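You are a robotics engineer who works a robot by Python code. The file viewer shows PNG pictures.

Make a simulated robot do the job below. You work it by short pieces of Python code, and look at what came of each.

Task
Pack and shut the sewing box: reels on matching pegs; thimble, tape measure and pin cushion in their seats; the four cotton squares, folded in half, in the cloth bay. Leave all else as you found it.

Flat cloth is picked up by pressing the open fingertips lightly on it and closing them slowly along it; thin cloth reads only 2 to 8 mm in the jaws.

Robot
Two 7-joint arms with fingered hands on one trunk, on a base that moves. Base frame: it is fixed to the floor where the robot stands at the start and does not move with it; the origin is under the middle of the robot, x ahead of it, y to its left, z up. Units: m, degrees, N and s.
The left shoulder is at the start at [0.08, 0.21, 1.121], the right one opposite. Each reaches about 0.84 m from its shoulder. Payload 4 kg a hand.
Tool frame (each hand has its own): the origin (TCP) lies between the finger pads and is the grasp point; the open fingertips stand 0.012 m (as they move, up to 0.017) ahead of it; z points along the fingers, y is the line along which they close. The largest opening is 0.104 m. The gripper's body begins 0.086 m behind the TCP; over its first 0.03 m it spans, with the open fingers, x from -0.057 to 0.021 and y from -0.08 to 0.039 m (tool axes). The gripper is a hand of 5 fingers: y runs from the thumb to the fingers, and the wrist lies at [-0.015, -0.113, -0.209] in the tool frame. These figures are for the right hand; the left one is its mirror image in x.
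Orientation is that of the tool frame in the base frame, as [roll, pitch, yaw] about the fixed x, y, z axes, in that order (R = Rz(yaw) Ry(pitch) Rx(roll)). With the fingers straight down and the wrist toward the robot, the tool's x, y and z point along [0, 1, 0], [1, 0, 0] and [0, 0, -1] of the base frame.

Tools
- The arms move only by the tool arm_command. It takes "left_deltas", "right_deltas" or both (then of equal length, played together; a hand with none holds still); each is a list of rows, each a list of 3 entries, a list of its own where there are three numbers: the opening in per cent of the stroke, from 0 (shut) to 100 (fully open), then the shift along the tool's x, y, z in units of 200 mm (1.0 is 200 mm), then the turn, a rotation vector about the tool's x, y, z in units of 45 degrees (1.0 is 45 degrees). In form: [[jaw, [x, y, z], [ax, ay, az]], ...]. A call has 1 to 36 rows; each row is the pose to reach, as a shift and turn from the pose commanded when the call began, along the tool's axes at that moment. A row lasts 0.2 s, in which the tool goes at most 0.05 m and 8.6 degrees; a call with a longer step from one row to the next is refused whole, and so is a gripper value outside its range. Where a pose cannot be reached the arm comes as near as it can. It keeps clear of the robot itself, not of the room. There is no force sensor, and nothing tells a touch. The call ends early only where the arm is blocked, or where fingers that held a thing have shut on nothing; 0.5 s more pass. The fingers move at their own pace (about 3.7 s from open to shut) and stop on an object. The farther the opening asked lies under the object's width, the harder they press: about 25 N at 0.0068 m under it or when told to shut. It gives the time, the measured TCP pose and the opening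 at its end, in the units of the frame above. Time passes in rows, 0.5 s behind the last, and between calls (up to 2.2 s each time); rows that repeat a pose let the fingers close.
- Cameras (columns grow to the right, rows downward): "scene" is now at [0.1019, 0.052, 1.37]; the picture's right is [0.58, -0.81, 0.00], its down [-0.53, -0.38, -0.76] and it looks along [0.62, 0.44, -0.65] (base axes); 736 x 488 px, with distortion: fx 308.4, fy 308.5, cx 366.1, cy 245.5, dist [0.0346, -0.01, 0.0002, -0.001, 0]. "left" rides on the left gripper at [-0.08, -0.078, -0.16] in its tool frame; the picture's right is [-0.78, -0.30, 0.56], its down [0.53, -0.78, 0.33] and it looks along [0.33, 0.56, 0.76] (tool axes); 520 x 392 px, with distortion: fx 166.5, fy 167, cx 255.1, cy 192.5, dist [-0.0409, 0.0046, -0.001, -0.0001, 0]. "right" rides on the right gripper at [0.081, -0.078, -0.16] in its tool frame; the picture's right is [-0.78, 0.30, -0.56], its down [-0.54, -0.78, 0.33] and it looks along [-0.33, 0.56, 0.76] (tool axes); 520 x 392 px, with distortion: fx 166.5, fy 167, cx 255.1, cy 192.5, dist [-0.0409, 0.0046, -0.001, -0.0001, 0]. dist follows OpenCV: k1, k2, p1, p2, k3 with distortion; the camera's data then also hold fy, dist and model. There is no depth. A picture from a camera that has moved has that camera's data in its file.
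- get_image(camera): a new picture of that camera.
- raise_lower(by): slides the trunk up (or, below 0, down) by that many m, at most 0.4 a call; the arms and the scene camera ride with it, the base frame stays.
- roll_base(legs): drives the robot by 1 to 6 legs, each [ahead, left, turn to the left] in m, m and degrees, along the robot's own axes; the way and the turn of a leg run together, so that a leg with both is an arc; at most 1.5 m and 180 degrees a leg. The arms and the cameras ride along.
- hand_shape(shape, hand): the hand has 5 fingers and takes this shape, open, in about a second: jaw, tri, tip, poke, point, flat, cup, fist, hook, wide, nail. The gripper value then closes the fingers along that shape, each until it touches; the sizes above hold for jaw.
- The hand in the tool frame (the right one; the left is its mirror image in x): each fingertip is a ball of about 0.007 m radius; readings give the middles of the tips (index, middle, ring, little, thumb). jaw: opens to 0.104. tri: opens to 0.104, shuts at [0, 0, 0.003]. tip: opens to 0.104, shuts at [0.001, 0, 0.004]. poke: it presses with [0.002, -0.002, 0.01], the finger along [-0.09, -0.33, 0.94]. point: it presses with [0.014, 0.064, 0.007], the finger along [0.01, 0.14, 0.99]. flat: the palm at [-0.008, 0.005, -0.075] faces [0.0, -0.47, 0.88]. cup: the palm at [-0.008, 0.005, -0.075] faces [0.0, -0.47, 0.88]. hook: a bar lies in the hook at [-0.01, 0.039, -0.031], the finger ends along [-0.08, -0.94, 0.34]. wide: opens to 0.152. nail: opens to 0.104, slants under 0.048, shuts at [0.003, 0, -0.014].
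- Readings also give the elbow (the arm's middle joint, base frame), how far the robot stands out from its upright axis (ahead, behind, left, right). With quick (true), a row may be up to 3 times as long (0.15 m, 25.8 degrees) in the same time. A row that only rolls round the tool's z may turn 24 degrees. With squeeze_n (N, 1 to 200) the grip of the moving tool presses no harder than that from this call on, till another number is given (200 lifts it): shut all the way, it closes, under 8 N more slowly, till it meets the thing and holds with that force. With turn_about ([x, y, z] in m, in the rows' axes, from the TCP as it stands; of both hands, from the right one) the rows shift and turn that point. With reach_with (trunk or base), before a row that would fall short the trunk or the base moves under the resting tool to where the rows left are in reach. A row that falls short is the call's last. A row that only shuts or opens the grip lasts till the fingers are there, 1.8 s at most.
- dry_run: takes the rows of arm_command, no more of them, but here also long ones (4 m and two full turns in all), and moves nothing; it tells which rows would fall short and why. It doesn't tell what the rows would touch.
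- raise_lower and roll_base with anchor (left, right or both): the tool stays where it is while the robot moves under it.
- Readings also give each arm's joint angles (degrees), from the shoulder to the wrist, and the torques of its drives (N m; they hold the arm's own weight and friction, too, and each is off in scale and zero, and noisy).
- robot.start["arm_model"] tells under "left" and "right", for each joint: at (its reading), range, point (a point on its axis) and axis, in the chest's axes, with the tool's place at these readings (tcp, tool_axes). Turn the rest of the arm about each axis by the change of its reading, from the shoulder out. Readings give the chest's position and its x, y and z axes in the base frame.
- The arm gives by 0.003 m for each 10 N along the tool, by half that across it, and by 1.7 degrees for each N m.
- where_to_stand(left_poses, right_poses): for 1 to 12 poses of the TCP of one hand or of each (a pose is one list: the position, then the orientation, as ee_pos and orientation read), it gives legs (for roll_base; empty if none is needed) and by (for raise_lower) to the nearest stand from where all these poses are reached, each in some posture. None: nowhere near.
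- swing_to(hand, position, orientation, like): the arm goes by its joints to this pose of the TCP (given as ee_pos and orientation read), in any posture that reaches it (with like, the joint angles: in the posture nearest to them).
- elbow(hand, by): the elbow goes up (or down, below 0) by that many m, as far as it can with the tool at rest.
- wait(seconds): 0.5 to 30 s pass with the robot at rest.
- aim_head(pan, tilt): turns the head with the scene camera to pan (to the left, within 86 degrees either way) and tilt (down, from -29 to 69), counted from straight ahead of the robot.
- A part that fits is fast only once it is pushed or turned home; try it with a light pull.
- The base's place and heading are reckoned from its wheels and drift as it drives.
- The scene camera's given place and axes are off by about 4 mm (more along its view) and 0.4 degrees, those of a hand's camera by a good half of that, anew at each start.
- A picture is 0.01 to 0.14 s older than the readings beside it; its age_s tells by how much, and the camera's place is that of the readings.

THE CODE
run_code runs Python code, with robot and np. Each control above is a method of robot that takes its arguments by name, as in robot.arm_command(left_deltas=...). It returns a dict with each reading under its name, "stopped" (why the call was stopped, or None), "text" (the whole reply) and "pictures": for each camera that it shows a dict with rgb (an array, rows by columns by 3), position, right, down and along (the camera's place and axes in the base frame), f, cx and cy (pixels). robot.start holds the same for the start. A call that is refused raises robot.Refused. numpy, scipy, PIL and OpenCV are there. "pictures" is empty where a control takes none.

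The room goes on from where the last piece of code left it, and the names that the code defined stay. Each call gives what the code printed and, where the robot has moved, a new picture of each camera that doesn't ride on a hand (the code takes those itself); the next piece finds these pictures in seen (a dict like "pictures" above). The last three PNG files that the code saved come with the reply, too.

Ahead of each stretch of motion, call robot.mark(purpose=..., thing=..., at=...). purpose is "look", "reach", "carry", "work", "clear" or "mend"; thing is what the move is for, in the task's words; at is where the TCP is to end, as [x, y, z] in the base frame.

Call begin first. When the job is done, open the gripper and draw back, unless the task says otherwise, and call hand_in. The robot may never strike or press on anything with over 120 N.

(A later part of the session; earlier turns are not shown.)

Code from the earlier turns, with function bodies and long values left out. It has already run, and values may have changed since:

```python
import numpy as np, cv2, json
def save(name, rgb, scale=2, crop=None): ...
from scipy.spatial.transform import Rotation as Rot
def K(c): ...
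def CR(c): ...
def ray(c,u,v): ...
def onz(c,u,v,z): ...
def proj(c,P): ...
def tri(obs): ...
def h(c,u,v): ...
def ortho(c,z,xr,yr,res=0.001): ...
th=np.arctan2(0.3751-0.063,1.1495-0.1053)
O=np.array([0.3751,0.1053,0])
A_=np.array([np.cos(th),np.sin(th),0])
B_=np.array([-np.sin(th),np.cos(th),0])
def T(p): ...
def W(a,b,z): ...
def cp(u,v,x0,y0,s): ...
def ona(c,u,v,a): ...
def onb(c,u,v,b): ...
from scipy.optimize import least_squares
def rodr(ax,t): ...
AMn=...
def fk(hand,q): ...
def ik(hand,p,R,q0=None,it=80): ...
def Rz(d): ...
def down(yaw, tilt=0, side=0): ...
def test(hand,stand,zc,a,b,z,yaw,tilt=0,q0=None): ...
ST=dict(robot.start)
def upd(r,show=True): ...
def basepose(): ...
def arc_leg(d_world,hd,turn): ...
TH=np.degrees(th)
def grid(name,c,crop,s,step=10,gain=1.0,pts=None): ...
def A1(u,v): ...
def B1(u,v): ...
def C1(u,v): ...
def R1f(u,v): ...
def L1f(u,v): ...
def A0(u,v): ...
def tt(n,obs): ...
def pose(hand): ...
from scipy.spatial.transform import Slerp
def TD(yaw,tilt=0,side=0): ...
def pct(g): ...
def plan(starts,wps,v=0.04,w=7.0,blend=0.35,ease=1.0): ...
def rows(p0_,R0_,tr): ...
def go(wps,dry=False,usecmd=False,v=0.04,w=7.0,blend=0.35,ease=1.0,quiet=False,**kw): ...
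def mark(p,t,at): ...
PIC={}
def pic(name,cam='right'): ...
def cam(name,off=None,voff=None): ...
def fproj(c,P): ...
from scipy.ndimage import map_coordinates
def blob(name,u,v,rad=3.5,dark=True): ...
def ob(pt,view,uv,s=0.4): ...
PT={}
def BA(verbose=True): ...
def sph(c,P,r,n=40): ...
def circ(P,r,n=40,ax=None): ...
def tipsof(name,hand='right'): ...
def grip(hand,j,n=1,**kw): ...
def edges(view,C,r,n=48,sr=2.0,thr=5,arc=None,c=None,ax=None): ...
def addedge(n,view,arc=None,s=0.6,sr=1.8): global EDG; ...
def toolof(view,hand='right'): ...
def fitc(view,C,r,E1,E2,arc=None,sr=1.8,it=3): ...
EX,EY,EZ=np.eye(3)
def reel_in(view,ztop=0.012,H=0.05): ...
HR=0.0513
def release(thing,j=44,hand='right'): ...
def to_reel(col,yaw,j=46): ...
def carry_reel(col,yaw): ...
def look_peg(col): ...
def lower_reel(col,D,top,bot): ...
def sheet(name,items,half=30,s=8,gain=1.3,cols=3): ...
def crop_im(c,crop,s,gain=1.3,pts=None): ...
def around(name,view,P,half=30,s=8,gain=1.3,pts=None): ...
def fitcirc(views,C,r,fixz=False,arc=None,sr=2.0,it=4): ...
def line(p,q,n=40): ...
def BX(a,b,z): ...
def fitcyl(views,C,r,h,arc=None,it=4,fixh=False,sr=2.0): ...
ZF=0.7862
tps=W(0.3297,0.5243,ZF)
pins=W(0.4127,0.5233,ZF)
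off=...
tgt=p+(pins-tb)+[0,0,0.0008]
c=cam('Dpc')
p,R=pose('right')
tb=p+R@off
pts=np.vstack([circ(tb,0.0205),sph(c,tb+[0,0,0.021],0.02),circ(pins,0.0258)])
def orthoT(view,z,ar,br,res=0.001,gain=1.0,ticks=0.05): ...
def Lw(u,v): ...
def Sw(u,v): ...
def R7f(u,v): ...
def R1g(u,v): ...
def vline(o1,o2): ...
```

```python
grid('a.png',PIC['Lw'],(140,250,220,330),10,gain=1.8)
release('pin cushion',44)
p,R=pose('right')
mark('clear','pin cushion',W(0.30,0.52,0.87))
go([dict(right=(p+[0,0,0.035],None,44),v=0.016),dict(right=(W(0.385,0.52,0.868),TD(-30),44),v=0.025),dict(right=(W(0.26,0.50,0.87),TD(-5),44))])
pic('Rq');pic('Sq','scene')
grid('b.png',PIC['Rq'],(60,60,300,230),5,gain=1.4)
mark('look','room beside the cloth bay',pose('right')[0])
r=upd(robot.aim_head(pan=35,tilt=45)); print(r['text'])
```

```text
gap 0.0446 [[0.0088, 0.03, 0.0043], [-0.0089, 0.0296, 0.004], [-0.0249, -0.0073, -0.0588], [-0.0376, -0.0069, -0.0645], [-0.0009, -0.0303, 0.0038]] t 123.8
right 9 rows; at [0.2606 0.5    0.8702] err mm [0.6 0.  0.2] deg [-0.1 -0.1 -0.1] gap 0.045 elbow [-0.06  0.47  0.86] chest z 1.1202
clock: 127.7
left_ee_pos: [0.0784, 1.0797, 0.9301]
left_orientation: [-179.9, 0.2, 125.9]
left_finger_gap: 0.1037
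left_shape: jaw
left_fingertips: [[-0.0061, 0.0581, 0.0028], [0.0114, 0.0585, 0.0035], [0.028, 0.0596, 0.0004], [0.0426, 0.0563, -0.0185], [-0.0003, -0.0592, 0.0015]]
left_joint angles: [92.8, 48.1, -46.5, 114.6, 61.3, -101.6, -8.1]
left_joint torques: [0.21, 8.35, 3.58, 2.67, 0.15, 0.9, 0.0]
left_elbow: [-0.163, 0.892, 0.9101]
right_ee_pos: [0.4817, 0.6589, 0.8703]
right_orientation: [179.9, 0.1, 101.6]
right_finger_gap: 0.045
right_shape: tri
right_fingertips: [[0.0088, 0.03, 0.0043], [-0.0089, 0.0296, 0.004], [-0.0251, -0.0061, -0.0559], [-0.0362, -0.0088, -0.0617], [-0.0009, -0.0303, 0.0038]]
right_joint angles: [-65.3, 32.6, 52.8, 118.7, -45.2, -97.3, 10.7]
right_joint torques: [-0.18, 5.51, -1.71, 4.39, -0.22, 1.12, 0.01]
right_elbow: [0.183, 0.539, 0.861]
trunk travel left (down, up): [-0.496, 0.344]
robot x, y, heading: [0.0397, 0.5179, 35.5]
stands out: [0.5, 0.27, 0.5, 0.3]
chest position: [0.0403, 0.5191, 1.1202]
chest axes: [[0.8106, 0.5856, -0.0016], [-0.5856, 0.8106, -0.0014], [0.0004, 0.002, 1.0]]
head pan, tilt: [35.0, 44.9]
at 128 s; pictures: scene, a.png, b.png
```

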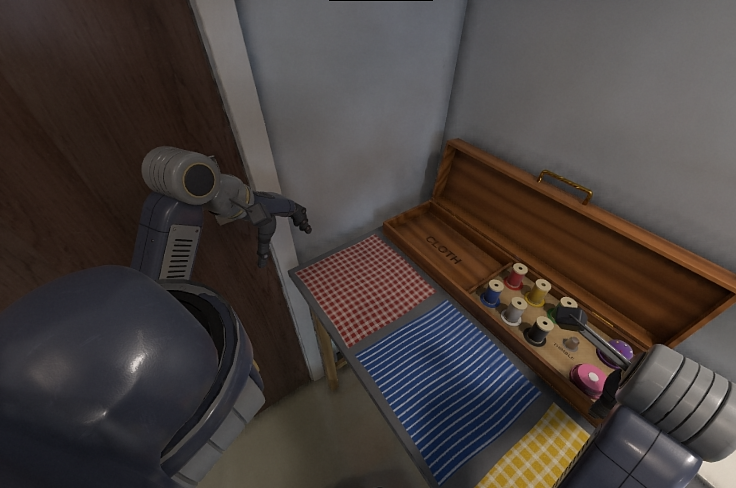

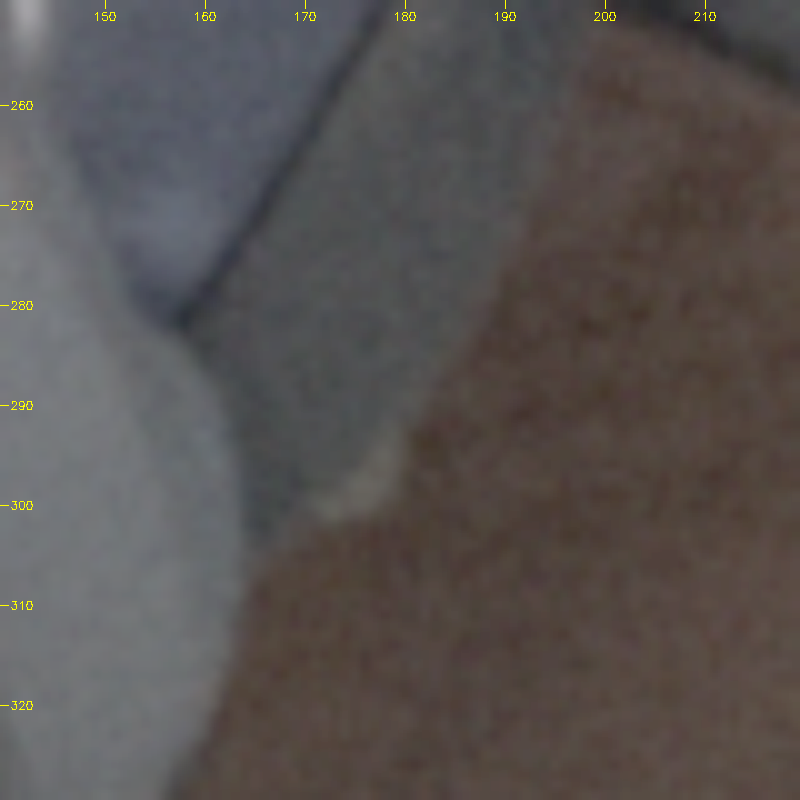

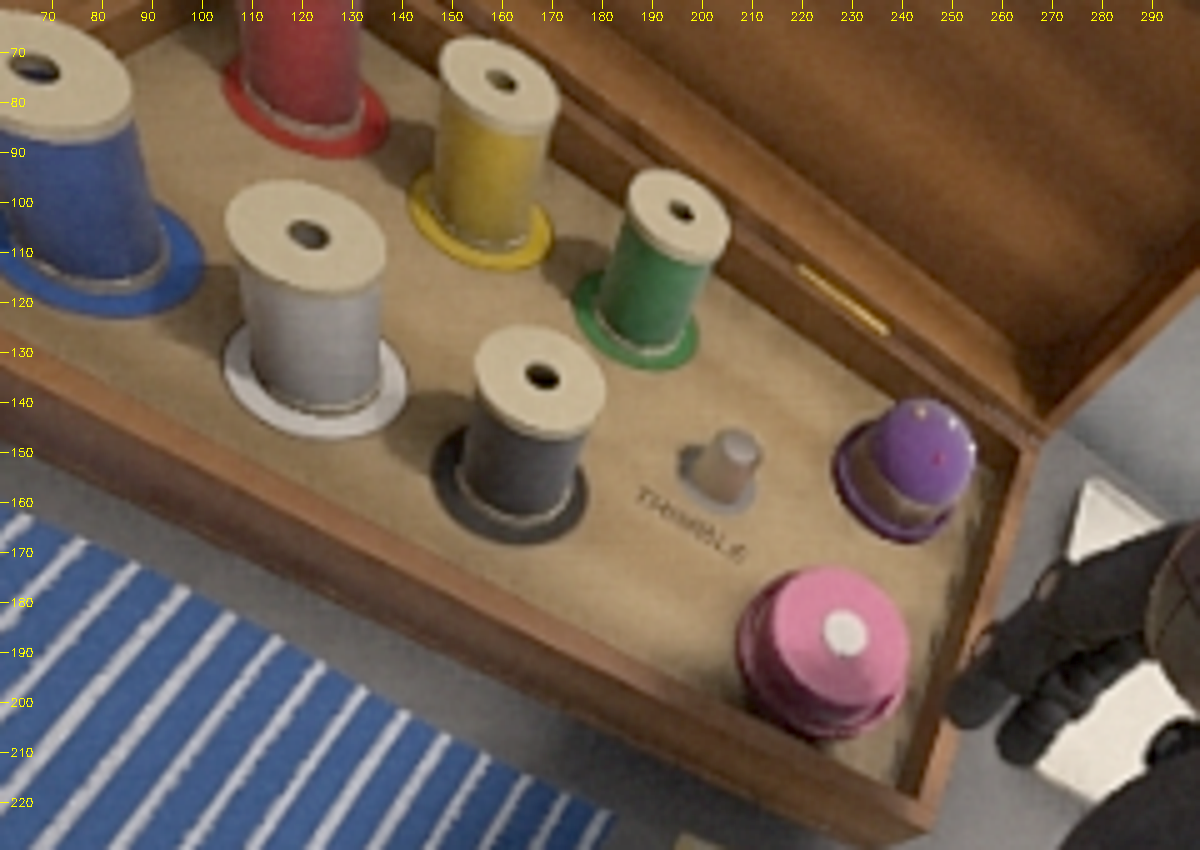

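```python
pic('Sd','scene')
grid('a.png',PIC['Sd'],(130,120,320,280),7,gain=2.0)
for uv in [(213,158),(218,165),(240,180)]:
    print([onb(cam('Sd'),*uv,b) for b in(1.08,1.14)])
print([onb(*Lw(495,838),b) for b in (1.08,1.10,1.14)])
print(T(onz(cam('Sd'),310,382,0)),T(onz(cam('Sd'),266,408,0)),T(onz(cam('Sd'),320,378,0)))
print(vline((cam('Sd'),192,0),Lw(100,585)),vline((cam('Sd'),236,0),Lw(100,402)))
```

```text
[array([-0.0642,  1.08  ,  1.1096]), array([-0.0568,  1.14  ,  1.0799])]
[array([-0.061,  1.08 ,  1.096]), array([-0.0532,  1.14  ,  1.0647])]
[array([-0.036 ,  1.08  ,  1.0582]), array([-0.0253,  1.14  ,  1.0224])]
[array([-0.0807,  1.08  ,  0.9813]), array([-0.084 ,  1.1   ,  0.9678]), array([-0.0906,  1.14  ,  0.9409])]
[-0.0178  1.1457  0.    ] [-0.2106  1.1593  0.    ] [0.0254 1.1352 0.    ]
(array([-0.04  ,  0.9833,  1.3146]), array([-0.04  ,  0.9833,  1.0906])) (array([0.0576, 1.1587, 1.2905]), array([0.0576, 1.1587, 1.1092]))
at 128 s; pictures: a.png
```

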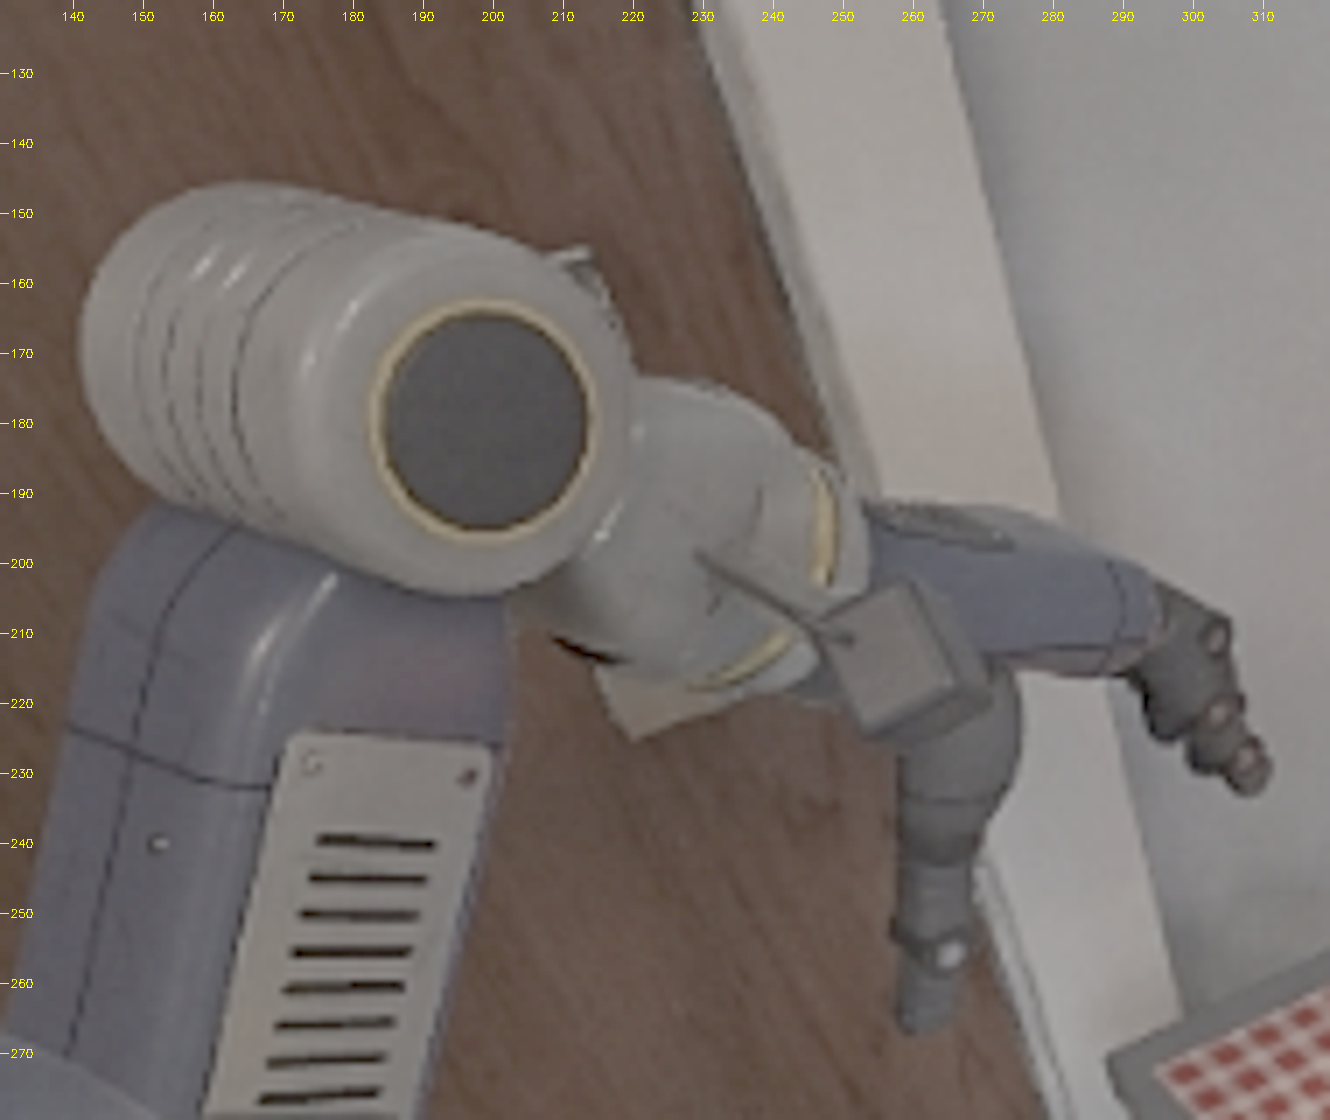

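```python
def swivel(pts):
    S,E,Wr=pts[1],pts[3],pts[5];u=(Wr-S)/np.linalg.norm(Wr-S);dn=-EZ+u*u[2];dn/=np.linalg.norm(dn);lf=np.cross(u,dn);e=E-S
    if np.cross(EZ,u)@lf<0: lf=-lf
    return np.degrees(np.arctan2(e@lf,e@dn))
def ik_sw(hand,p,R,sw,q0):
    m=AMn[hand]
    def f(q):
        pp,RR,pts,_=fk(hand,q);return np.r_[(p-pp)*100,Rot.from_matrix(R@RR.T).as_rotvec()*25,(swivel(pts)-sw)*0.05]
    s=least_squares(f,np.clip(q0,m['rng'][:,0]+3,m['rng'][:,1]-3),bounds=(m['rng'][:,0]+2,m['rng'][:,1]-2));return s.x,s.cost
def toC(stand,zc,P,R):
    Rb=Rz(stand[2]);return Rb.T@(np.array(P)-[stand[0],stand[1],zc]),Rb.T@R
def fromC(stand,zc,P): return (Rz(stand[2])@np.array(P).T).T+[stand[0],stand[1],zc]
def simpath(hand,stand,zc,q,keys,n=8,show=True):
    for (P0,R0_),(P1,R1_) in zip(keys[:-1],keys[1:]):
        sl=Slerp([0,1],Rot.from_matrix([R0_,R1_]));worst=0;mz=9;mb=-9
        for t in np.linspace(0,1,n+1)[1:]:
            q,e,pts=ik(hand,*toC(stand,zc,np.array(P0)*(1-t)+np.array(P1)*t,sl(t).as_matrix()),q);worst=max(worst,e);Pw=fromC(stand,zc,pts);mb=max(mb,Pw[3][1])
            if Pw[3][0]>-0.07: mz=min(mz,Pw[3][2])
        if show: print('  ',hand[0],np.round(P1,3),'q',q.round(0),'e',round(worst,4),'elb',Pw[3].round(2),'wr',Pw[5].round(2),'sw',round(swivel(pts)),'minz',round(mz,2),'maxb',round(mb,2))
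    return q
def cloth_keys(hand,bc,ac=0.14):
    s=1 if hand=='left' else -1; R=down(-8*s); Rt=down(-8*s,15)
    return [([ac,bc+s*.1,0.82],R),([ac,bc+s*.1,0.771],R),([ac,bc+s*.1,0.9],R),([0.2,0.924+s*.1,0.9],R),([0.42,0.924+s*.1,0.79],Rt),([0.36,0.924+s*.1,0.88],Rt)]
for stand,zc in[((-0.27,0.68,5),1.12)]:
    for hand,sw,q0 in[('left',-20,[-30,20,20,110,0,-90,0]),('right',-20,[30,20,-20,110,0,-90,0])]:
        k=cloth_keys(hand,0.69);q,c_=ik_sw(hand,*toC(stand,zc,*k[0]),sw,np.array(q0,float));print(hand,q.round(0),c_)
        q=simpath(hand,stand,zc,q,k+cloth_keys(hand,0.962)+cloth_keys(hand,0.415))
```

```text
left [-79.  21.  66. 120. -16. -90. -10.] 4.231331885781515e-24
   l [0.14  0.79  0.771] q [-88.   8.  71. 115.  -9. -81.   0.] e 0.0002 elb [-0.22  0.86  0.82] wr [0.03 0.82 0.98] sw -9 minz 9 maxb 0.86
   l [0.14 0.79 0.9 ] q [ -67.   39.   54.  123.  -29. -104.  -22.] e 0.0002 elb [-0.14  0.73  0.88] wr [0.03 0.82 1.11] sw -30 minz 9 maxb 0.83
   l [0.2   1.024 0.9  ] q [ -18.   53.   57.  103.  -16. -109.  -58.] e 0.0001 elb [0.01 0.82 0.93] wr [0.09 1.05 1.11] sw -42 minz 0.9 maxb 0.82
   l [0.42  1.024 0.79 ] q [ -9.  58.  60.  51.  -4. -57. -61.] e 0.0002 elb [0.04 0.86 0.95] wr [0.26 1.06 0.96] sw -50 minz 0.93 maxb 0.86
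   l [0.36  1.024 0.88 ] q [-15.  58.  60.  76.  -6. -78. -57.] e 0.0 elb [0.03 0.83 0.95] wr [0.2  1.06 1.05] sw -48 minz 0.95 maxb 0.86
   l [0.14  1.062 0.82 ] q [ -17.   39.   69.  107.   -3. -106.  -67.] e 0.0 elb [-0.04  0.84  0.88] wr [0.03 1.09 1.03] sw -37 minz 0.88 maxb 0.84
   l [0.14  1.062 0.771] q [-22.  33.  75. 103.   2. -97. -67.] e 0.0 elb [-0.06  0.83  0.87] wr [0.03 1.09 0.98] sw -35 minz 0.87 maxb 0.84
   l [0.14  1.062 0.9  ] q [ -18.   66.   75.  110.  -31. -112.  -83.] e 0.0002 elb [0.05 0.82 0.99] wr [0.03 1.09 1.11] sw -62 minz 0.87 maxb 0.85
   l [0.2   1.024 0.9  ] q [ -26.   67.   74.  103.  -33. -102.  -73.] e 0.0 elb [0.04 0.78 1.  ] wr [0.09 1.05 1.11] sw -62 minz 0.99 maxb 0.81
   l [0.42  1.024 0.79 ] q [-12.  65.  79.  51. -16. -56. -70.] e 0.0002 elb [0.06 0.84 0.99] wr [0.26 1.06 0.96] sw -69 minz 0.99 maxb 0.84
   l [0.36  1.024 0.88 ] q [-20.  69.  77.  76. -19. -75. -69.] e 0.0 elb [0.05 0.8  1.01] wr [0.2  1.06 1.05] sw -67 minz 0.99 maxb 0.84
   l [0.14  0.515 0.82 ] q [-102.   69.   84.   80.  -75.  -55.   12.] e 0.0001 elb [-0.26  0.62  1.01] wr [0.03 0.55 1.03] sw -72 minz 0.99 maxb 0.75
   l [0.14  0.515 0.771] q [-101.   64.   87.   77.  -73.  -51.   15.] e 0.0001 elb [-0.26  0.63  0.99] wr [0.03 0.55 0.98] sw -71 minz 9 maxb 0.63
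   l [0.14  0.515 0.9  ] q [-101.   78.   78.   83.  -81.  -63.    8.] e 0.0 elb [-0.26  0.61  1.05] wr [0.03 0.55 1.11] sw -73 minz 9 maxb 0.62
   l [0.2   1.024 0.9  ] q [-28.  81.  85. 103. -45. -94. -84.] e 0.0 elb [0.05 0.76 1.07] wr [0.09 1.05 1.11] sw -80 minz 1.07 maxb 0.76
   l [0.42  1.024 0.79 ] q [-12.  72.  94.  51. -25. -53. -78.] e 0.0002 elb [0.07 0.84 1.03] wr [0.26 1.06 0.96] sw -85 minz 1.03 maxb 0.84
   l [0.36  1.024 0.88 ] q [-21.  79.  91.  76. -29. -71. -79.] e 0.0 elb [0.07 0.79 1.07] wr [0.2  1.06 1.05] sw -84 minz 1.03 maxb 0.83
right [ 54.  19. -80. 126.   2. -95.  29.] 2.1938096201696122e-28
   r [0.14  0.59  0.771] q [  79.   16. -106.  121.   -2.  -84.   28.] e 0.0002 elb [-0.17  0.39  0.83] wr [0.03 0.56 0.98] sw -18 minz 9 maxb 0.41
   r [0.14 0.59 0.9 ] q [  37.   42.  -63.  129.   21. -112.   43.] e 0.0002 elb [-0.02  0.36  0.89] wr [0.03 0.56 1.11] sw -36 minz 0.86 maxb 0.41
   r [0.2   0.824 0.9  ] q [ -10.   62.  -57.   86.   19. -103.   64.] e 0.0001 elb [0.08 0.53 0.97] wr [0.09 0.79 1.11] sw -48 minz 0.9 maxb 0.53
   r [0.42  0.824 0.79 ] q [-14.  63. -61.  37.   8. -51.  61.] e 0.0002 elb [0.08 0.54 0.98] wr [0.26 0.79 0.96] sw -55 minz 0.96 maxb 0.54
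   r [0.36  0.824 0.88 ] q [ -7.  64. -60.  63.   9. -73.  59.] e 0.0001 elb [0.09 0.52 0.98] wr [0.2  0.79 1.05] sw -52 minz 0.98 maxb 0.54
   r [0.14  0.862 0.82 ] q [-18.  52. -63.  84.  10. -99.  74.] e 0.0 elb [0.05 0.55 0.93] wr [0.03 0.83 1.03] sw -46 minz 0.93 maxb 0.55
   r [0.14  0.862 0.771] q [-17.  48. -66.  80.   7. -93.  76.] e 0.0001 elb [0.03 0.54 0.91] wr [0.03 0.83 0.98] sw -46 minz 0.91 maxb 0.55
   r [0.14  0.862 0.9  ] q [ -20.   61.  -57.   86.   16. -109.   71.] e 0.0 elb [0.07 0.57 0.97] wr [0.03 0.83 1.11] sw -48 minz 0.92 maxb 0.57
   r [0.2   0.824 0.9  ] q [ -11.   61.  -56.   86.   18. -103.   63.] e 0.0002 elb [0.08 0.53 0.96] wr [0.09 0.79 1.11] sw -47 minz 0.96 maxb 0.56
   r [0.42  0.824 0.79 ] q [-14.  63. -60.  37.   7. -51.  60.] e 0.0002 elb [0.08 0.55 0.98] wr [0.26 0.79 0.96] sw -53 minz 0.96 maxb 0.55
   r [0.36  0.824 0.88 ] q [ -8.  64. -59.  63.   9. -73.  58.] e 0.0001 elb [0.09 0.52 0.98] wr [0.2  0.79 1.05] sw -51 minz 0.97 maxb 0.54
   r [0.14  0.315 0.82 ] q [104.  32. -69. 114.  47. -86. -18.] e 0.0001 elb [-0.22  0.33  0.86] wr [0.03 0.28 1.03] sw -31 minz 0.88 maxb 0.46
   r [0.14  0.315 0.771] q [104.  17. -65. 110.  38. -85. -32.] e 0.0002 elb [-0.2   0.4   0.83] wr [0.03 0.28 0.98] sw -17 minz 9 maxb 0.4
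   r [0.14  0.315 0.9  ] q [ 90.  41. -51. 117.  55. -99.  -9.] e 0.0001 elb [-0.17  0.29  0.89] wr [0.03 0.28 1.11] sw -31 minz 9 maxb 0.39
   r [0.2   0.824 0.9  ] q [  -9.   63.  -60.   86.   21. -102.   66.] e 0.0001 elb [0.09 0.52 0.98] wr [0.09 0.79 1.11] sw -51 minz 0.91 maxb 0.52
   r [0.42  0.824 0.79 ] q [-13.  64. -64.  37.  10. -51.  62.] e 0.0002 elb [0.09 0.54 0.98] wr [0.26 0.79 0.96] sw -58 minz 0.97 maxb 0.54
   r [0.36  0.824 0.88 ] q [ -7.  66. -63.  63.  11. -72.  61.] e 0.0001 elb [0.09 0.51 0.99] wr [0.2  0.79 1.05] sw -55 minz 0.98 maxb 0.54
at 128 s; pictures: none, as the robot has not moved
```

```python
def ck(hand,bc,ac=0.14):
    s=1 if hand=='left' else -1; R=down(-8*s); Rt=down(-8*s,12)
    return [([ac,bc+s*.1,0.83],R),([ac,bc+s*.1,0.771],R),([ac,bc+s*.1,0.9],Rt)]
def bk(hand):
    s=1 if hand=='left' else -1; Rt=down(-8*s,12)
    return [([0.2,0.924+s*.1,0.9],Rt),([0.42,0.924+s*.1,0.79],Rt),([0.36,0.924+s*.1,0.88],Rt)]
SG=(-0.30,0.24,0);SB=(-0.25,0.68,5);zc=1.18
QS={}
for hand,sw,q0 in[('left',-5,[-60,20,20,110,0,-90,0]),('right',-12,[30,20,-20,110,0,-90,0])]:
    k=ck(hand,0.138,0.135);q,c_=ik_sw(hand,*toC(SG,zc,*k[0]),sw,np.array(q0,float));print(hand,q.round(0),c_);QS[hand]=q.copy()
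    qa=np.array(ST[hand+'_joint angles'])
    for t in np.linspace(0,1,6):
        p,R,pts,_=fk(hand,qa+(q-qa)*t);print('    swing',fromC(SG,zc,p).round(2),R[:,2].round(2),fromC(SG,zc,pts[3]).round(2))
    q=simpath(hand,SG,zc,q,k)
    p,R,_,_=fk(hand,q);k0=(fromC(SB,zc,p),Rz(SB[2])@R)
    q=simpath(hand,SB,zc,q,[k0]+bk(hand)+ck(hand,0.415)+bk(hand)+ck(hand,0.69)+bk(hand)+ck(hand,0.955)+bk(hand))
```

```text
left [-54.  14.  20. 104. -19. -83.  21.] 4.2876272930679226e-24
    swing [0.06 0.67 0.99] [ 0.  0. -1.] [-0.25  0.66  0.97]
    swing [0.16 0.6  1.  ] [ 0.15 -0.06 -0.99] [-0.15  0.62  0.94]
    swing [0.22 0.49 0.99] [ 0.18 -0.17 -0.97] [-0.1   0.54  0.92]
    swing [0.23 0.38 0.95] [ 0.12 -0.23 -0.97] [-0.1   0.46  0.91]
    swing [0.19 0.29 0.89] [ 0.03 -0.17 -0.99] [-0.14  0.41  0.89]
    swing [0.14 0.24 0.83] [-0.  0. -1.] [-0.2   0.4   0.88]
   l [0.135 0.238 0.771] q [-54.   8.  20.  98. -19. -72.  26.] e 0.0 elb [-0.21  0.42  0.88] wr [0.02 0.27 0.98] sw -3 minz 9 maxb 0.42
   l [0.135 0.238 0.9  ] q [-56.  13.  18. 115. -26. -82.  22.] e 0.0 elb [-0.2   0.41  0.88] wr [-0.02  0.27  1.08] sw -4 minz 9 maxb 0.42
   l [0.2   1.024 0.9  ] q [-10.  21.  47. 111.  22. -93. -45.] e 0.0 elb [-0.09  0.87  0.9 ] wr [0.05 1.06 1.08] sw -16 minz 9 maxb 0.88
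   l [0.42  1.024 0.79 ] q [ -2.  47.  40.  48.   9. -53. -54.] e 0.0002 elb [0.02 0.89 0.97] wr [0.27 1.06 0.97] sw -31 minz 0.91 maxb 0.89
   l [0.36  1.024 0.88 ] q [ -7.  42.  41.  76.   8. -74. -47.] e 0.0 elb [0.   0.87 0.95] wr [0.21 1.06 1.06] sw -27 minz 0.95 maxb 0.89
   l [0.14  0.515 0.83 ] q [-76.  33.  20.  80. -35. -82.  40.] e 0.0 elb [-0.15  0.75  0.92] wr [0.03 0.55 1.04] sw -11 minz 0.93 maxb 0.85
   l [0.14  0.515 0.771] q [-76.  29.  20.  73. -35. -73.  45.] e 0.0002 elb [-0.16  0.77  0.91] wr [0.03 0.55 0.98] sw -11 minz 9 maxb 0.77
   l [0.14  0.515 0.9  ] q [-79.  32.  16.  89. -44. -83.  40.] e 0.0 elb [-0.16  0.76  0.92] wr [-0.01  0.55  1.08] sw -9 minz 9 maxb 0.77
   l [0.2   1.024 0.9  ] q [-17.  25.  56. 111.  19. -94. -49.] e 0.0002 elb [-0.08  0.86  0.9 ] wr [0.05 1.06 1.08] sw -21 minz 9 maxb 0.88
   l [0.42  1.024 0.79 ] q [ -4.  49.  48.  48.   5. -53. -57.] e 0.0002 elb [0.03 0.88 0.97] wr [0.27 1.06 0.97] sw -37 minz 0.91 maxb 0.88
   l [0.36  1.024 0.88 ] q [-11.  45.  48.  76.   4. -75. -51.] e 0.0 elb [0.01 0.86 0.96] wr [0.21 1.06 1.06] sw -33 minz 0.96 maxb 0.88
   l [0.14 0.79 0.83] q [-66.  -1.  42. 119.  -6. -82.  10.] e 0.0002 elb [-0.21  0.91  0.88] wr [0.03 0.82 1.04] sw 1 minz 0.92 maxb 0.91
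   l [0.14  0.79  0.771] q [-67.  -9.  39. 111.  -5. -69.  17.] e 0.0 elb [-0.23  0.94  0.89] wr [0.03 0.82 0.98] sw 7 minz 9 maxb 0.94
   l [0.14 0.79 0.9 ] q [-67.  -4.  40. 130.  -9. -80.  13.] e 0.0001 elb [-0.22  0.92  0.88] wr [-0.01  0.83  1.08] sw 3 minz 9 maxb 0.94
   l [0.2   1.024 0.9  ] q [-20.  27.  62. 111.  16. -95. -52.] e 0.0002 elb [-0.07  0.84  0.91] wr [0.05 1.06 1.08] sw -25 minz 0.91 maxb 0.92
   l [0.42  1.024 0.79 ] q [ -6.  50.  52.  48.   3. -53. -59.] e 0.0002 elb [0.03 0.88 0.98] wr [0.27 1.06 0.97] sw -41 minz 0.91 maxb 0.88
   l [0.36  1.024 0.88 ] q [-13.  47.  53.  76.   2. -75. -53.] e 0.0 elb [0.02 0.85 0.97] wr [0.21 1.06 1.06] sw -37 minz 0.97 maxb 0.87
   l [0.14  1.055 0.83 ] q [-18.  20.  65. 107.  14. -97. -58.] e 0.0001 elb [-0.1   0.85  0.9 ] wr [0.03 1.09 1.04] sw -21 minz 0.91 maxb 0.85
   l [0.14  1.055 0.771] q [-24.  12.  69. 100.  20. -85. -57.] e 0.0001 elb [-0.14  0.86  0.89] wr [0.03 1.09 0.98] sw -14 minz 9 maxb 0.86
   l [0.14  1.055 0.9  ] q [ -14.   24.   67.  116.   24. -104.  -58.] e 0.0001 elb [-0.08  0.86  0.9 ] wr [-0.01  1.09  1.08] sw -23 minz 9 maxb 0.86
   l [0.2   1.024 0.9  ] q [-21.  28.  62. 111.  16. -95. -52.] e 0.0 elb [-0.07  0.84  0.91] wr [0.05 1.06 1.08] sw -26 minz 0.91 maxb 0.86
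   l [0.42  1.024 0.79 ] q [ -6.  50.  53.  48.   3. -53. -59.] e 0.0002 elb [0.03 0.88 0.98] wr [0.27 1.06 0.97] sw -42 minz 0.91 maxb 0.88
   l [0.36  1.024 0.88 ] q [-13.  47.  53.  76.   2. -75. -53.] e 0.0 elb [0.02 0.85 0.97] wr [0.21 1.06 1.06] sw -37 minz 0.97 maxb 0.87
right [ 79.  11. -80. 116.  13. -80.  -1.] 2.006731634451988e-27
    swing [0.14 0.09 0.93] [ 0.  0. -1.] [-0.17  0.17  0.92]
    swing [0.19 0.05 0.98] [ 0.2  -0.1  -0.98] [-0.13  0.11  0.91]
    swing [0.21 0.02 0.98] [ 0.25 -0.21 -0.95] [-0.12  0.04  0.9 ]
    swing [ 0.2  -0.    0.94] [ 0.2  -0.25 -0.95] [-0.15 -0.01  0.89]
    swing [0.17 0.   0.88] [ 0.09 -0.18 -0.98] [-0.19 -0.03  0.89]
    swing [0.14 0.04 0.83] [-0.  0. -1.] [-0.23 -0.03  0.88]
   r [0.135 0.038 0.771] q [ 85. -12. -70. 109.   4. -71. -26.] e 0.0002 elb [-0.25  0.1   0.89] wr [0.02 0.01 0.98] sw 15 minz 9 maxb 0.1
   r [0.135 0.038 0.9  ] q [ 88.   5. -83. 127.  13. -79.  -8.] e 0.0002 elb [-0.24  0.01  0.88] wr [-0.02  0.    1.08] sw -5 minz 9 maxb 0.1
   r [0.2   0.824 0.9  ] q [-11.  43. -61.  93.  -8. -96.  66.] e 0.0002 elb [0.04 0.51 0.96] wr [0.05 0.79 1.08] sw -38 minz 0.9 maxb 0.51
   r [0.42  0.824 0.79 ] q [-17.  58. -55.  32.   2. -47.  61.] e 0.0001 elb [0.08 0.56 1.01] wr [0.27 0.79 0.97] sw -48 minz 0.96 maxb 0.56
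   r [0.36  0.824 0.88 ] q [-10.  55. -55.  62.   3. -70.  58.] e 0.0001 elb [0.08 0.52 1.  ] wr [0.21 0.79 1.06] sw -44 minz 1.0 maxb 0.55
   r [0.14  0.315 0.83 ] q [ 97.   9. -50. 113.  34. -91. -41.] e 0.0001 elb [-0.17  0.44  0.88] wr [0.03 0.28 1.04] sw -7 minz 0.92 maxb 0.47
   r [0.14  0.315 0.771] q [100.   1. -49. 105.  30. -83. -52.] e 0.0 elb [-0.17  0.49  0.88] wr [0.03 0.28 0.98] sw 0 minz 9 maxb 0.49
   r [0.14  0.315 0.9  ] q [101.  11. -46. 121.  47. -92. -40.] e 0.0001 elb [-0.17  0.44  0.88] wr [-0.01  0.28  1.08] sw -8 minz 9 maxb 0.49
   r [0.2   0.824 0.9  ] q [  81.  -56. -103.   93.  -66.  -54.   13.] e 0.0002 elb [-0.23  0.71  1.01] wr [0.05 0.79 1.08] sw 57 minz 9 maxb 0.71
   r [0.42  0.824 0.79 ] q [104. -63. -83.  66. -79. -16.  13.] e 0.097 elb [-0.13  0.74  1.05] wr [0.16 0.78 0.97] sw 80 minz 9 maxb 0.74
   r [0.36  0.824 0.88 ] q [104. -63. -99.  72. -67. -36.   6.] e 0.0878 elb [-0.13  0.74  1.04] wr [0.17 0.78 1.05] sw 67 minz 9 maxb 0.74
   r [0.14 0.59 0.83] q [ 78. -48. -67. 124. -23. -66. -34.] e 0.0143 elb [-0.24  0.69  0.98] wr [0.03 0.56 1.04] sw 56 minz 9 maxb 0.74
   r [0.14  0.59  0.771] q [ 74. -45. -57. 116. -16. -56. -35.] e 0.0001 elb [-0.25  0.67  0.97] wr [0.03 0.56 0.98] sw 56 minz 9 maxb 0.69
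   r [0.14 0.59 0.9 ] q [ 70. -50. -67. 135. -20. -62. -35.] e 0.0001 elb [-0.27  0.68  0.99] wr [-0.01  0.55  1.08] sw 56 minz 9 maxb 0.68
   r [0.2   0.824 0.9  ] q [ 80. -63. -95.  93. -70. -47.  10.] e 0.0001 elb [-0.24  0.73  1.04] wr [0.05 0.79 1.08] sw 67 minz 9 maxb 0.73
   r [0.42  0.824 0.79 ] q [104. -63. -83.  66. -79. -16.  13.] e 0.097 elb [-0.13  0.74  1.05] wr [0.16 0.78 0.97] sw 80 minz 9 maxb 0.74
   r [0.36  0.824 0.88 ] q [104. -63. -99.  72. -67. -36.   6.] e 0.0878 elb [-0.13  0.74  1.04] wr [0.17 0.78 1.05] sw 67 minz 9 maxb 0.74
   r [0.14  0.855 0.83 ] q [ 77. -59. -94.  84. -71. -55.  20.] e 0.0171 elb [-0.25  0.71  1.03] wr [0.03 0.82 1.04] sw 66 minz 9 maxb 0.74
   r [0.14  0.855 0.771] q [ 78. -54. -91.  78. -69. -49.  26.] e 0.0002 elb [-0.24  0.7   1.  ] wr [0.03 0.82 0.98] sw 64 minz 9 maxb 0.71
   r [0.14  0.855 0.9  ] q [ 70. -59. -99.  93. -77. -53.  24.] e 0.0 elb [-0.28  0.7   1.02] wr [-0.01  0.82  1.08] sw 61 minz 9 maxb 0.7
   r [0.2   0.824 0.9  ] q [ 80. -59. -99.  93. -68. -51.  11.] e 0.0 elb [-0.24  0.72  1.02] wr [0.05 0.79 1.08] sw 62 minz 9 maxb 0.72
   r [0.42  0.824 0.79 ] q [104. -63. -83.  66. -79. -16.  13.] e 0.097 elb [-0.13  0.74  1.05] wr [0.16 0.78 0.97] sw 80 minz 9 maxb 0.74
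   r [0.36  0.824 0.88 ] q [104. -63. -99.  72. -67. -36.   6.] e 0.0878 elb [-0.13  0.74  1.04] wr [0.17 0.78 1.05] sw 67 minz 9 maxb 0.74
at 128 s; pictures: none, as the robot has not moved
```

```python
LM={}  # landmarks in the table frame
for n in['red','yellow','green','blue','white','black']:
    obs=[]
    for v in['Spc','Sq','Rq','Sta']:
        c=cam(v);uv=fproj(c,PT['d_'+n]+[0,0,HR])[0]
        if 8<uv[0]<500 and 8<uv[1]<380 and not(v=='Sq'): obs.append((c,*blob(v,*uv,rad=3.2 if v[0]=='S' else 7)))
    p,e=tri(obs); LM[n]=T(np.mean([onz(*o,ZF+HR) for o in obs if o[0]['cam']=='scene'],0)); print(n,LM[n],T(p),e,T(PT['d_'+n]))
def roll_to(stand):
    p0,hd=basepose();leg=arc_leg(W(stand[0],stand[1],0)-p0,hd,TH+stand[2]-hd);print('leg',leg)
    r=upd(robot.roll_base(legs=[leg]));print('base',T(basepose()[0]),basepose()[1]-TH);return r
mark('reach','green cotton square',W(0.135,0.04,0.83))
upd(robot.raise_lower(by=0.06))
roll_to(SG)
upd(robot.aim_head(pan=5,tilt=52))
pic('Sg','scene');pic('Lg','left');pic('Rg','right')
save('a.png',PIC['Sg']['rgb'],2)
print(T(pose('left')[0]),T(pose('right')[0]),ST['chest position'])
```

```text
red [0.4141 0.741  0.8375] [0.416  0.7417 0.8358] [0.0002, 0.0004, 0.0002] [0.4139 0.7398 0.7862]
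yellow [0.4136 0.6854 0.8375] [0.4164 0.6861 0.8349] [0.0002, 0.0005, 0.0003] [0.4132 0.6848 0.7862]
green [0.4121 0.6298 0.8375] [0.3715 0.6206 0.8796] [0.0003, 0.0006, 0.0003] [0.4125 0.6298 0.7863]
blue [0.3323 0.7415 0.8375] [0.3336 0.7422 0.836 ] [0.0002, 0.0001, 0.0001] [0.332  0.7406 0.7863]
white [0.3326 0.6861 0.8375] [0.3337 0.6866 0.836 ] [0.0002, 0.0001, 0.0001] [0.3315 0.6858 0.7863]
black [0.332  0.6308 0.8375] [0.3347 0.6313 0.834 ] [0.0002, 0.0004, 0.0002] [0.331  0.6307 0.7862]
leg [-0.13729775225381222, -0.2331634006395015, -18.859167902449503]
base [-0.2954  0.2368  0.    ] 0.8591679024495029
[0.0591 0.6761 0.99  ] [0.1476 0.1001 0.93  ] [0.0252, 0.2502, 1.1805]
at 133 s; pictures: scene, a.png
```

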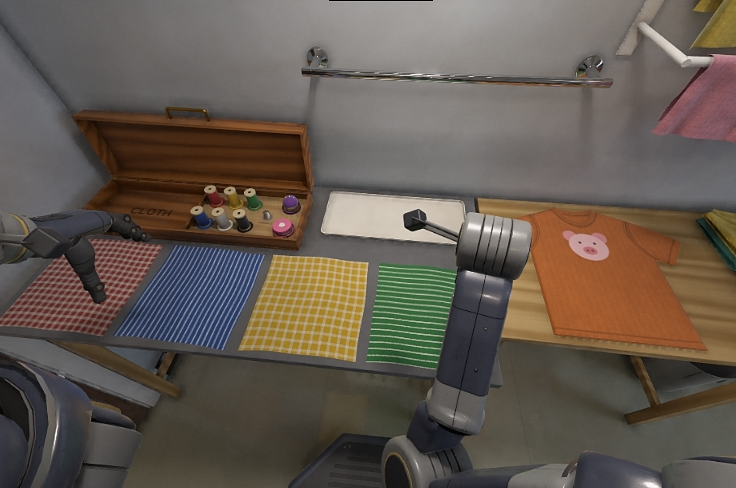

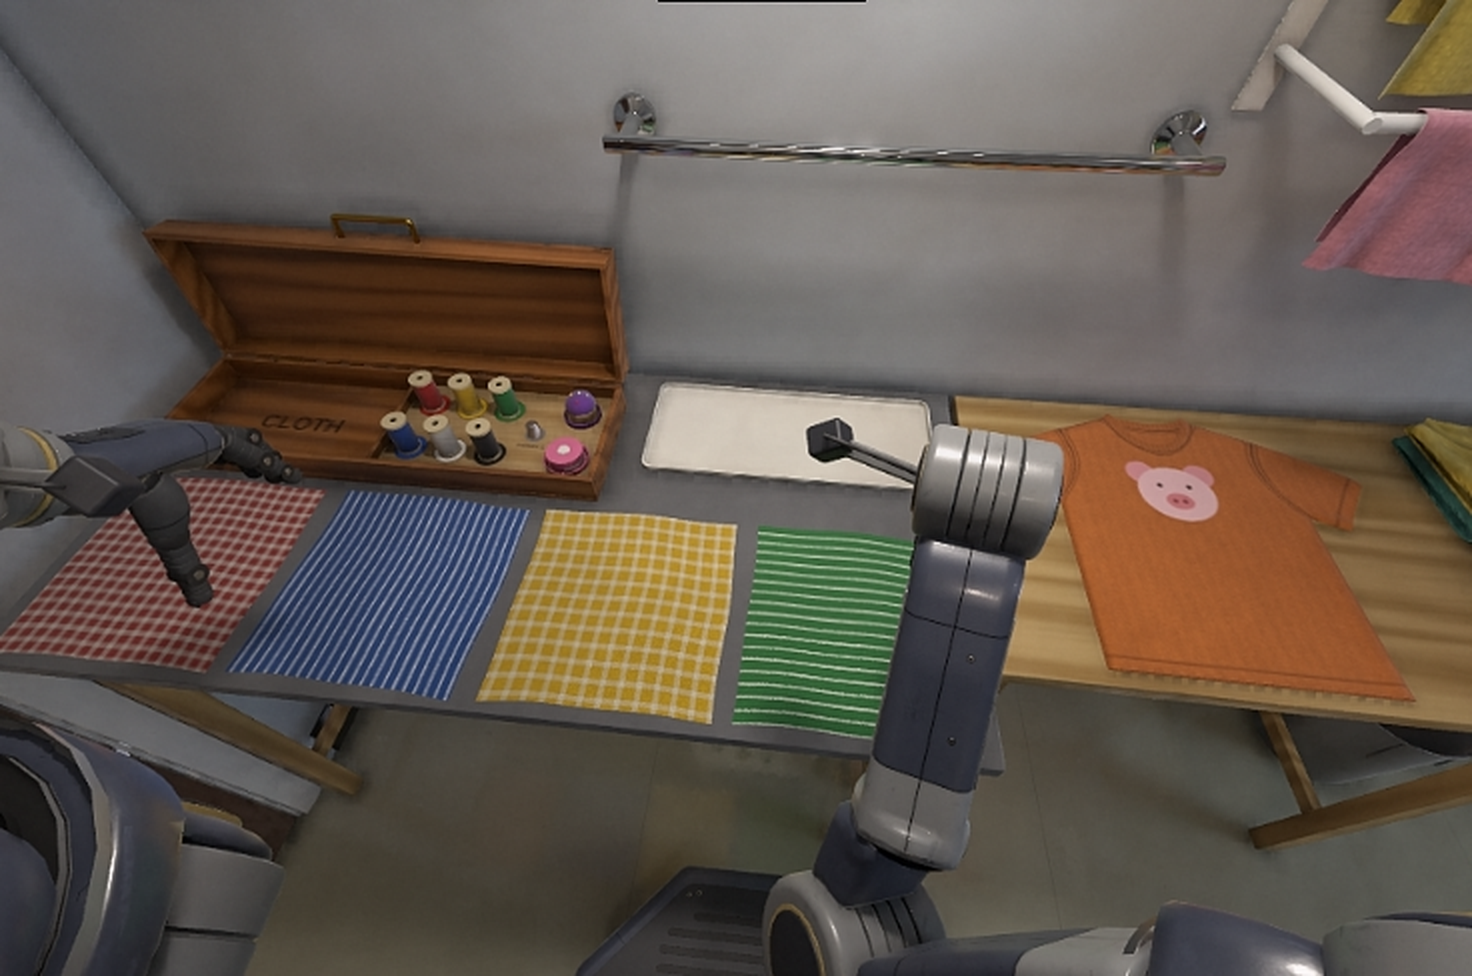

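```python
c=cam('Spc');uv=fproj(c,tps+[0,0,0.0202])[0];LM['tape']=T(onz(c,*blob('Spc',*uv,rad=5.5,dark=False),ZF+0.0202));print(LM['tape'])
OLD={'S1':orthoT('S1',0.761,(-0.03,0.30),(-0.03,0.58),0.001,1.0,0)}
def setframe(O_,th_):
    global O,th,A_,B_,TH
    O=np.array([O_[0],O_[1],0.]);th=th_;TH=np.degrees(th);A_=np.array([np.cos(th),np.sin(th),0]);B_=np.array([-np.sin(th),np.cos(th),0])
def localize(view,names=None,guess=(0,0),apply=True):
    c=cam(view);im=np.asarray(c['rgb']).astype(float).mean(2);names=names or list(LM)
    # coarse search of a common pixel shift
    dark=cv2.GaussianBlur(im,(0,0),2.5)-cv2.GaussianBlur(im,(0,0),0.8)
    uv=fproj(c,np.array([W(*LM[n]) for n in names]));sg=np.array([-1 if n=='tape' else 1 for n in names]);best=None
    for du in np.arange(-8,8.1,.5):
        for dv in np.arange(-8,8.1,.5):
            s=(map_coordinates(dark,[uv[:,1]+dv+guess[1],uv[:,0]+du+guess[0]],order=1)*sg).sum()
            if best is None or s>best[0]: best=(s,du+guess[0],dv+guess[1])
    P=np.array([onz(c,*blob(view,u+best[1],v+best[2],rad=5 if n=='tape' else 3,dark=n!='tape'),LM[n][2])[:2] for n,(u,v) in zip(names,uv)]);L=np.array([LM[n][:2] for n in names])
    f=lambda x: np.r_[((Rz(np.degrees(x[2]))[:2,:2]@L.T).T+x[:2]-P).ravel()/0.0006,(x[2]-th)/0.012]
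    s=least_squares(f,[O[0],O[1],th],loss='soft_l1');old=T(W(0.37,0.65,0))
    print('shift px',best[1:],'dth',round(np.degrees(s.x[2]-th),2),'res mm',(s.fun[:-1]*0.6).round(1))
    q=W(0.37,0.65,0)
    if apply: setframe(s.x[:2],s.x[2]); print('drift at box mm',((T(q)-old)*1e3).round(1),'base',T(basepose()[0]),round(basepose()[1]-TH,1))
localize('Sg')
a_=orthoT('Sg',0.761,(-0.03,0.30),(-0.03,0.58),0.0005,1.1)
b_=orthoT('Rg',0.761,(-0.03,0.30),(-0.03,0.58),0.0005,1.1)
save('a.png',np.vstack([a_,b_]),1)
save('b.png',orthoT('Lg',0.761,(-0.03,0.30),(-0.03,0.58),0.0005,1.2),1)
```

```text
[0.3302 0.5247 0.8064]
shift px (np.float64(-1.5), np.float64(0.5)) dth 0.44 res mm [ 0.2  0.6 -0.1  0.2  0.3 -0.  -0.1 -0.3  0.3 -0.1 -0.5  0.1 -0.2 -0.3]
drift at box mm [ 1.5 -3.7  0. ] base [-0.297   0.2382  0.    ] 0.4
at 133 s; pictures: a.png, b.png
```

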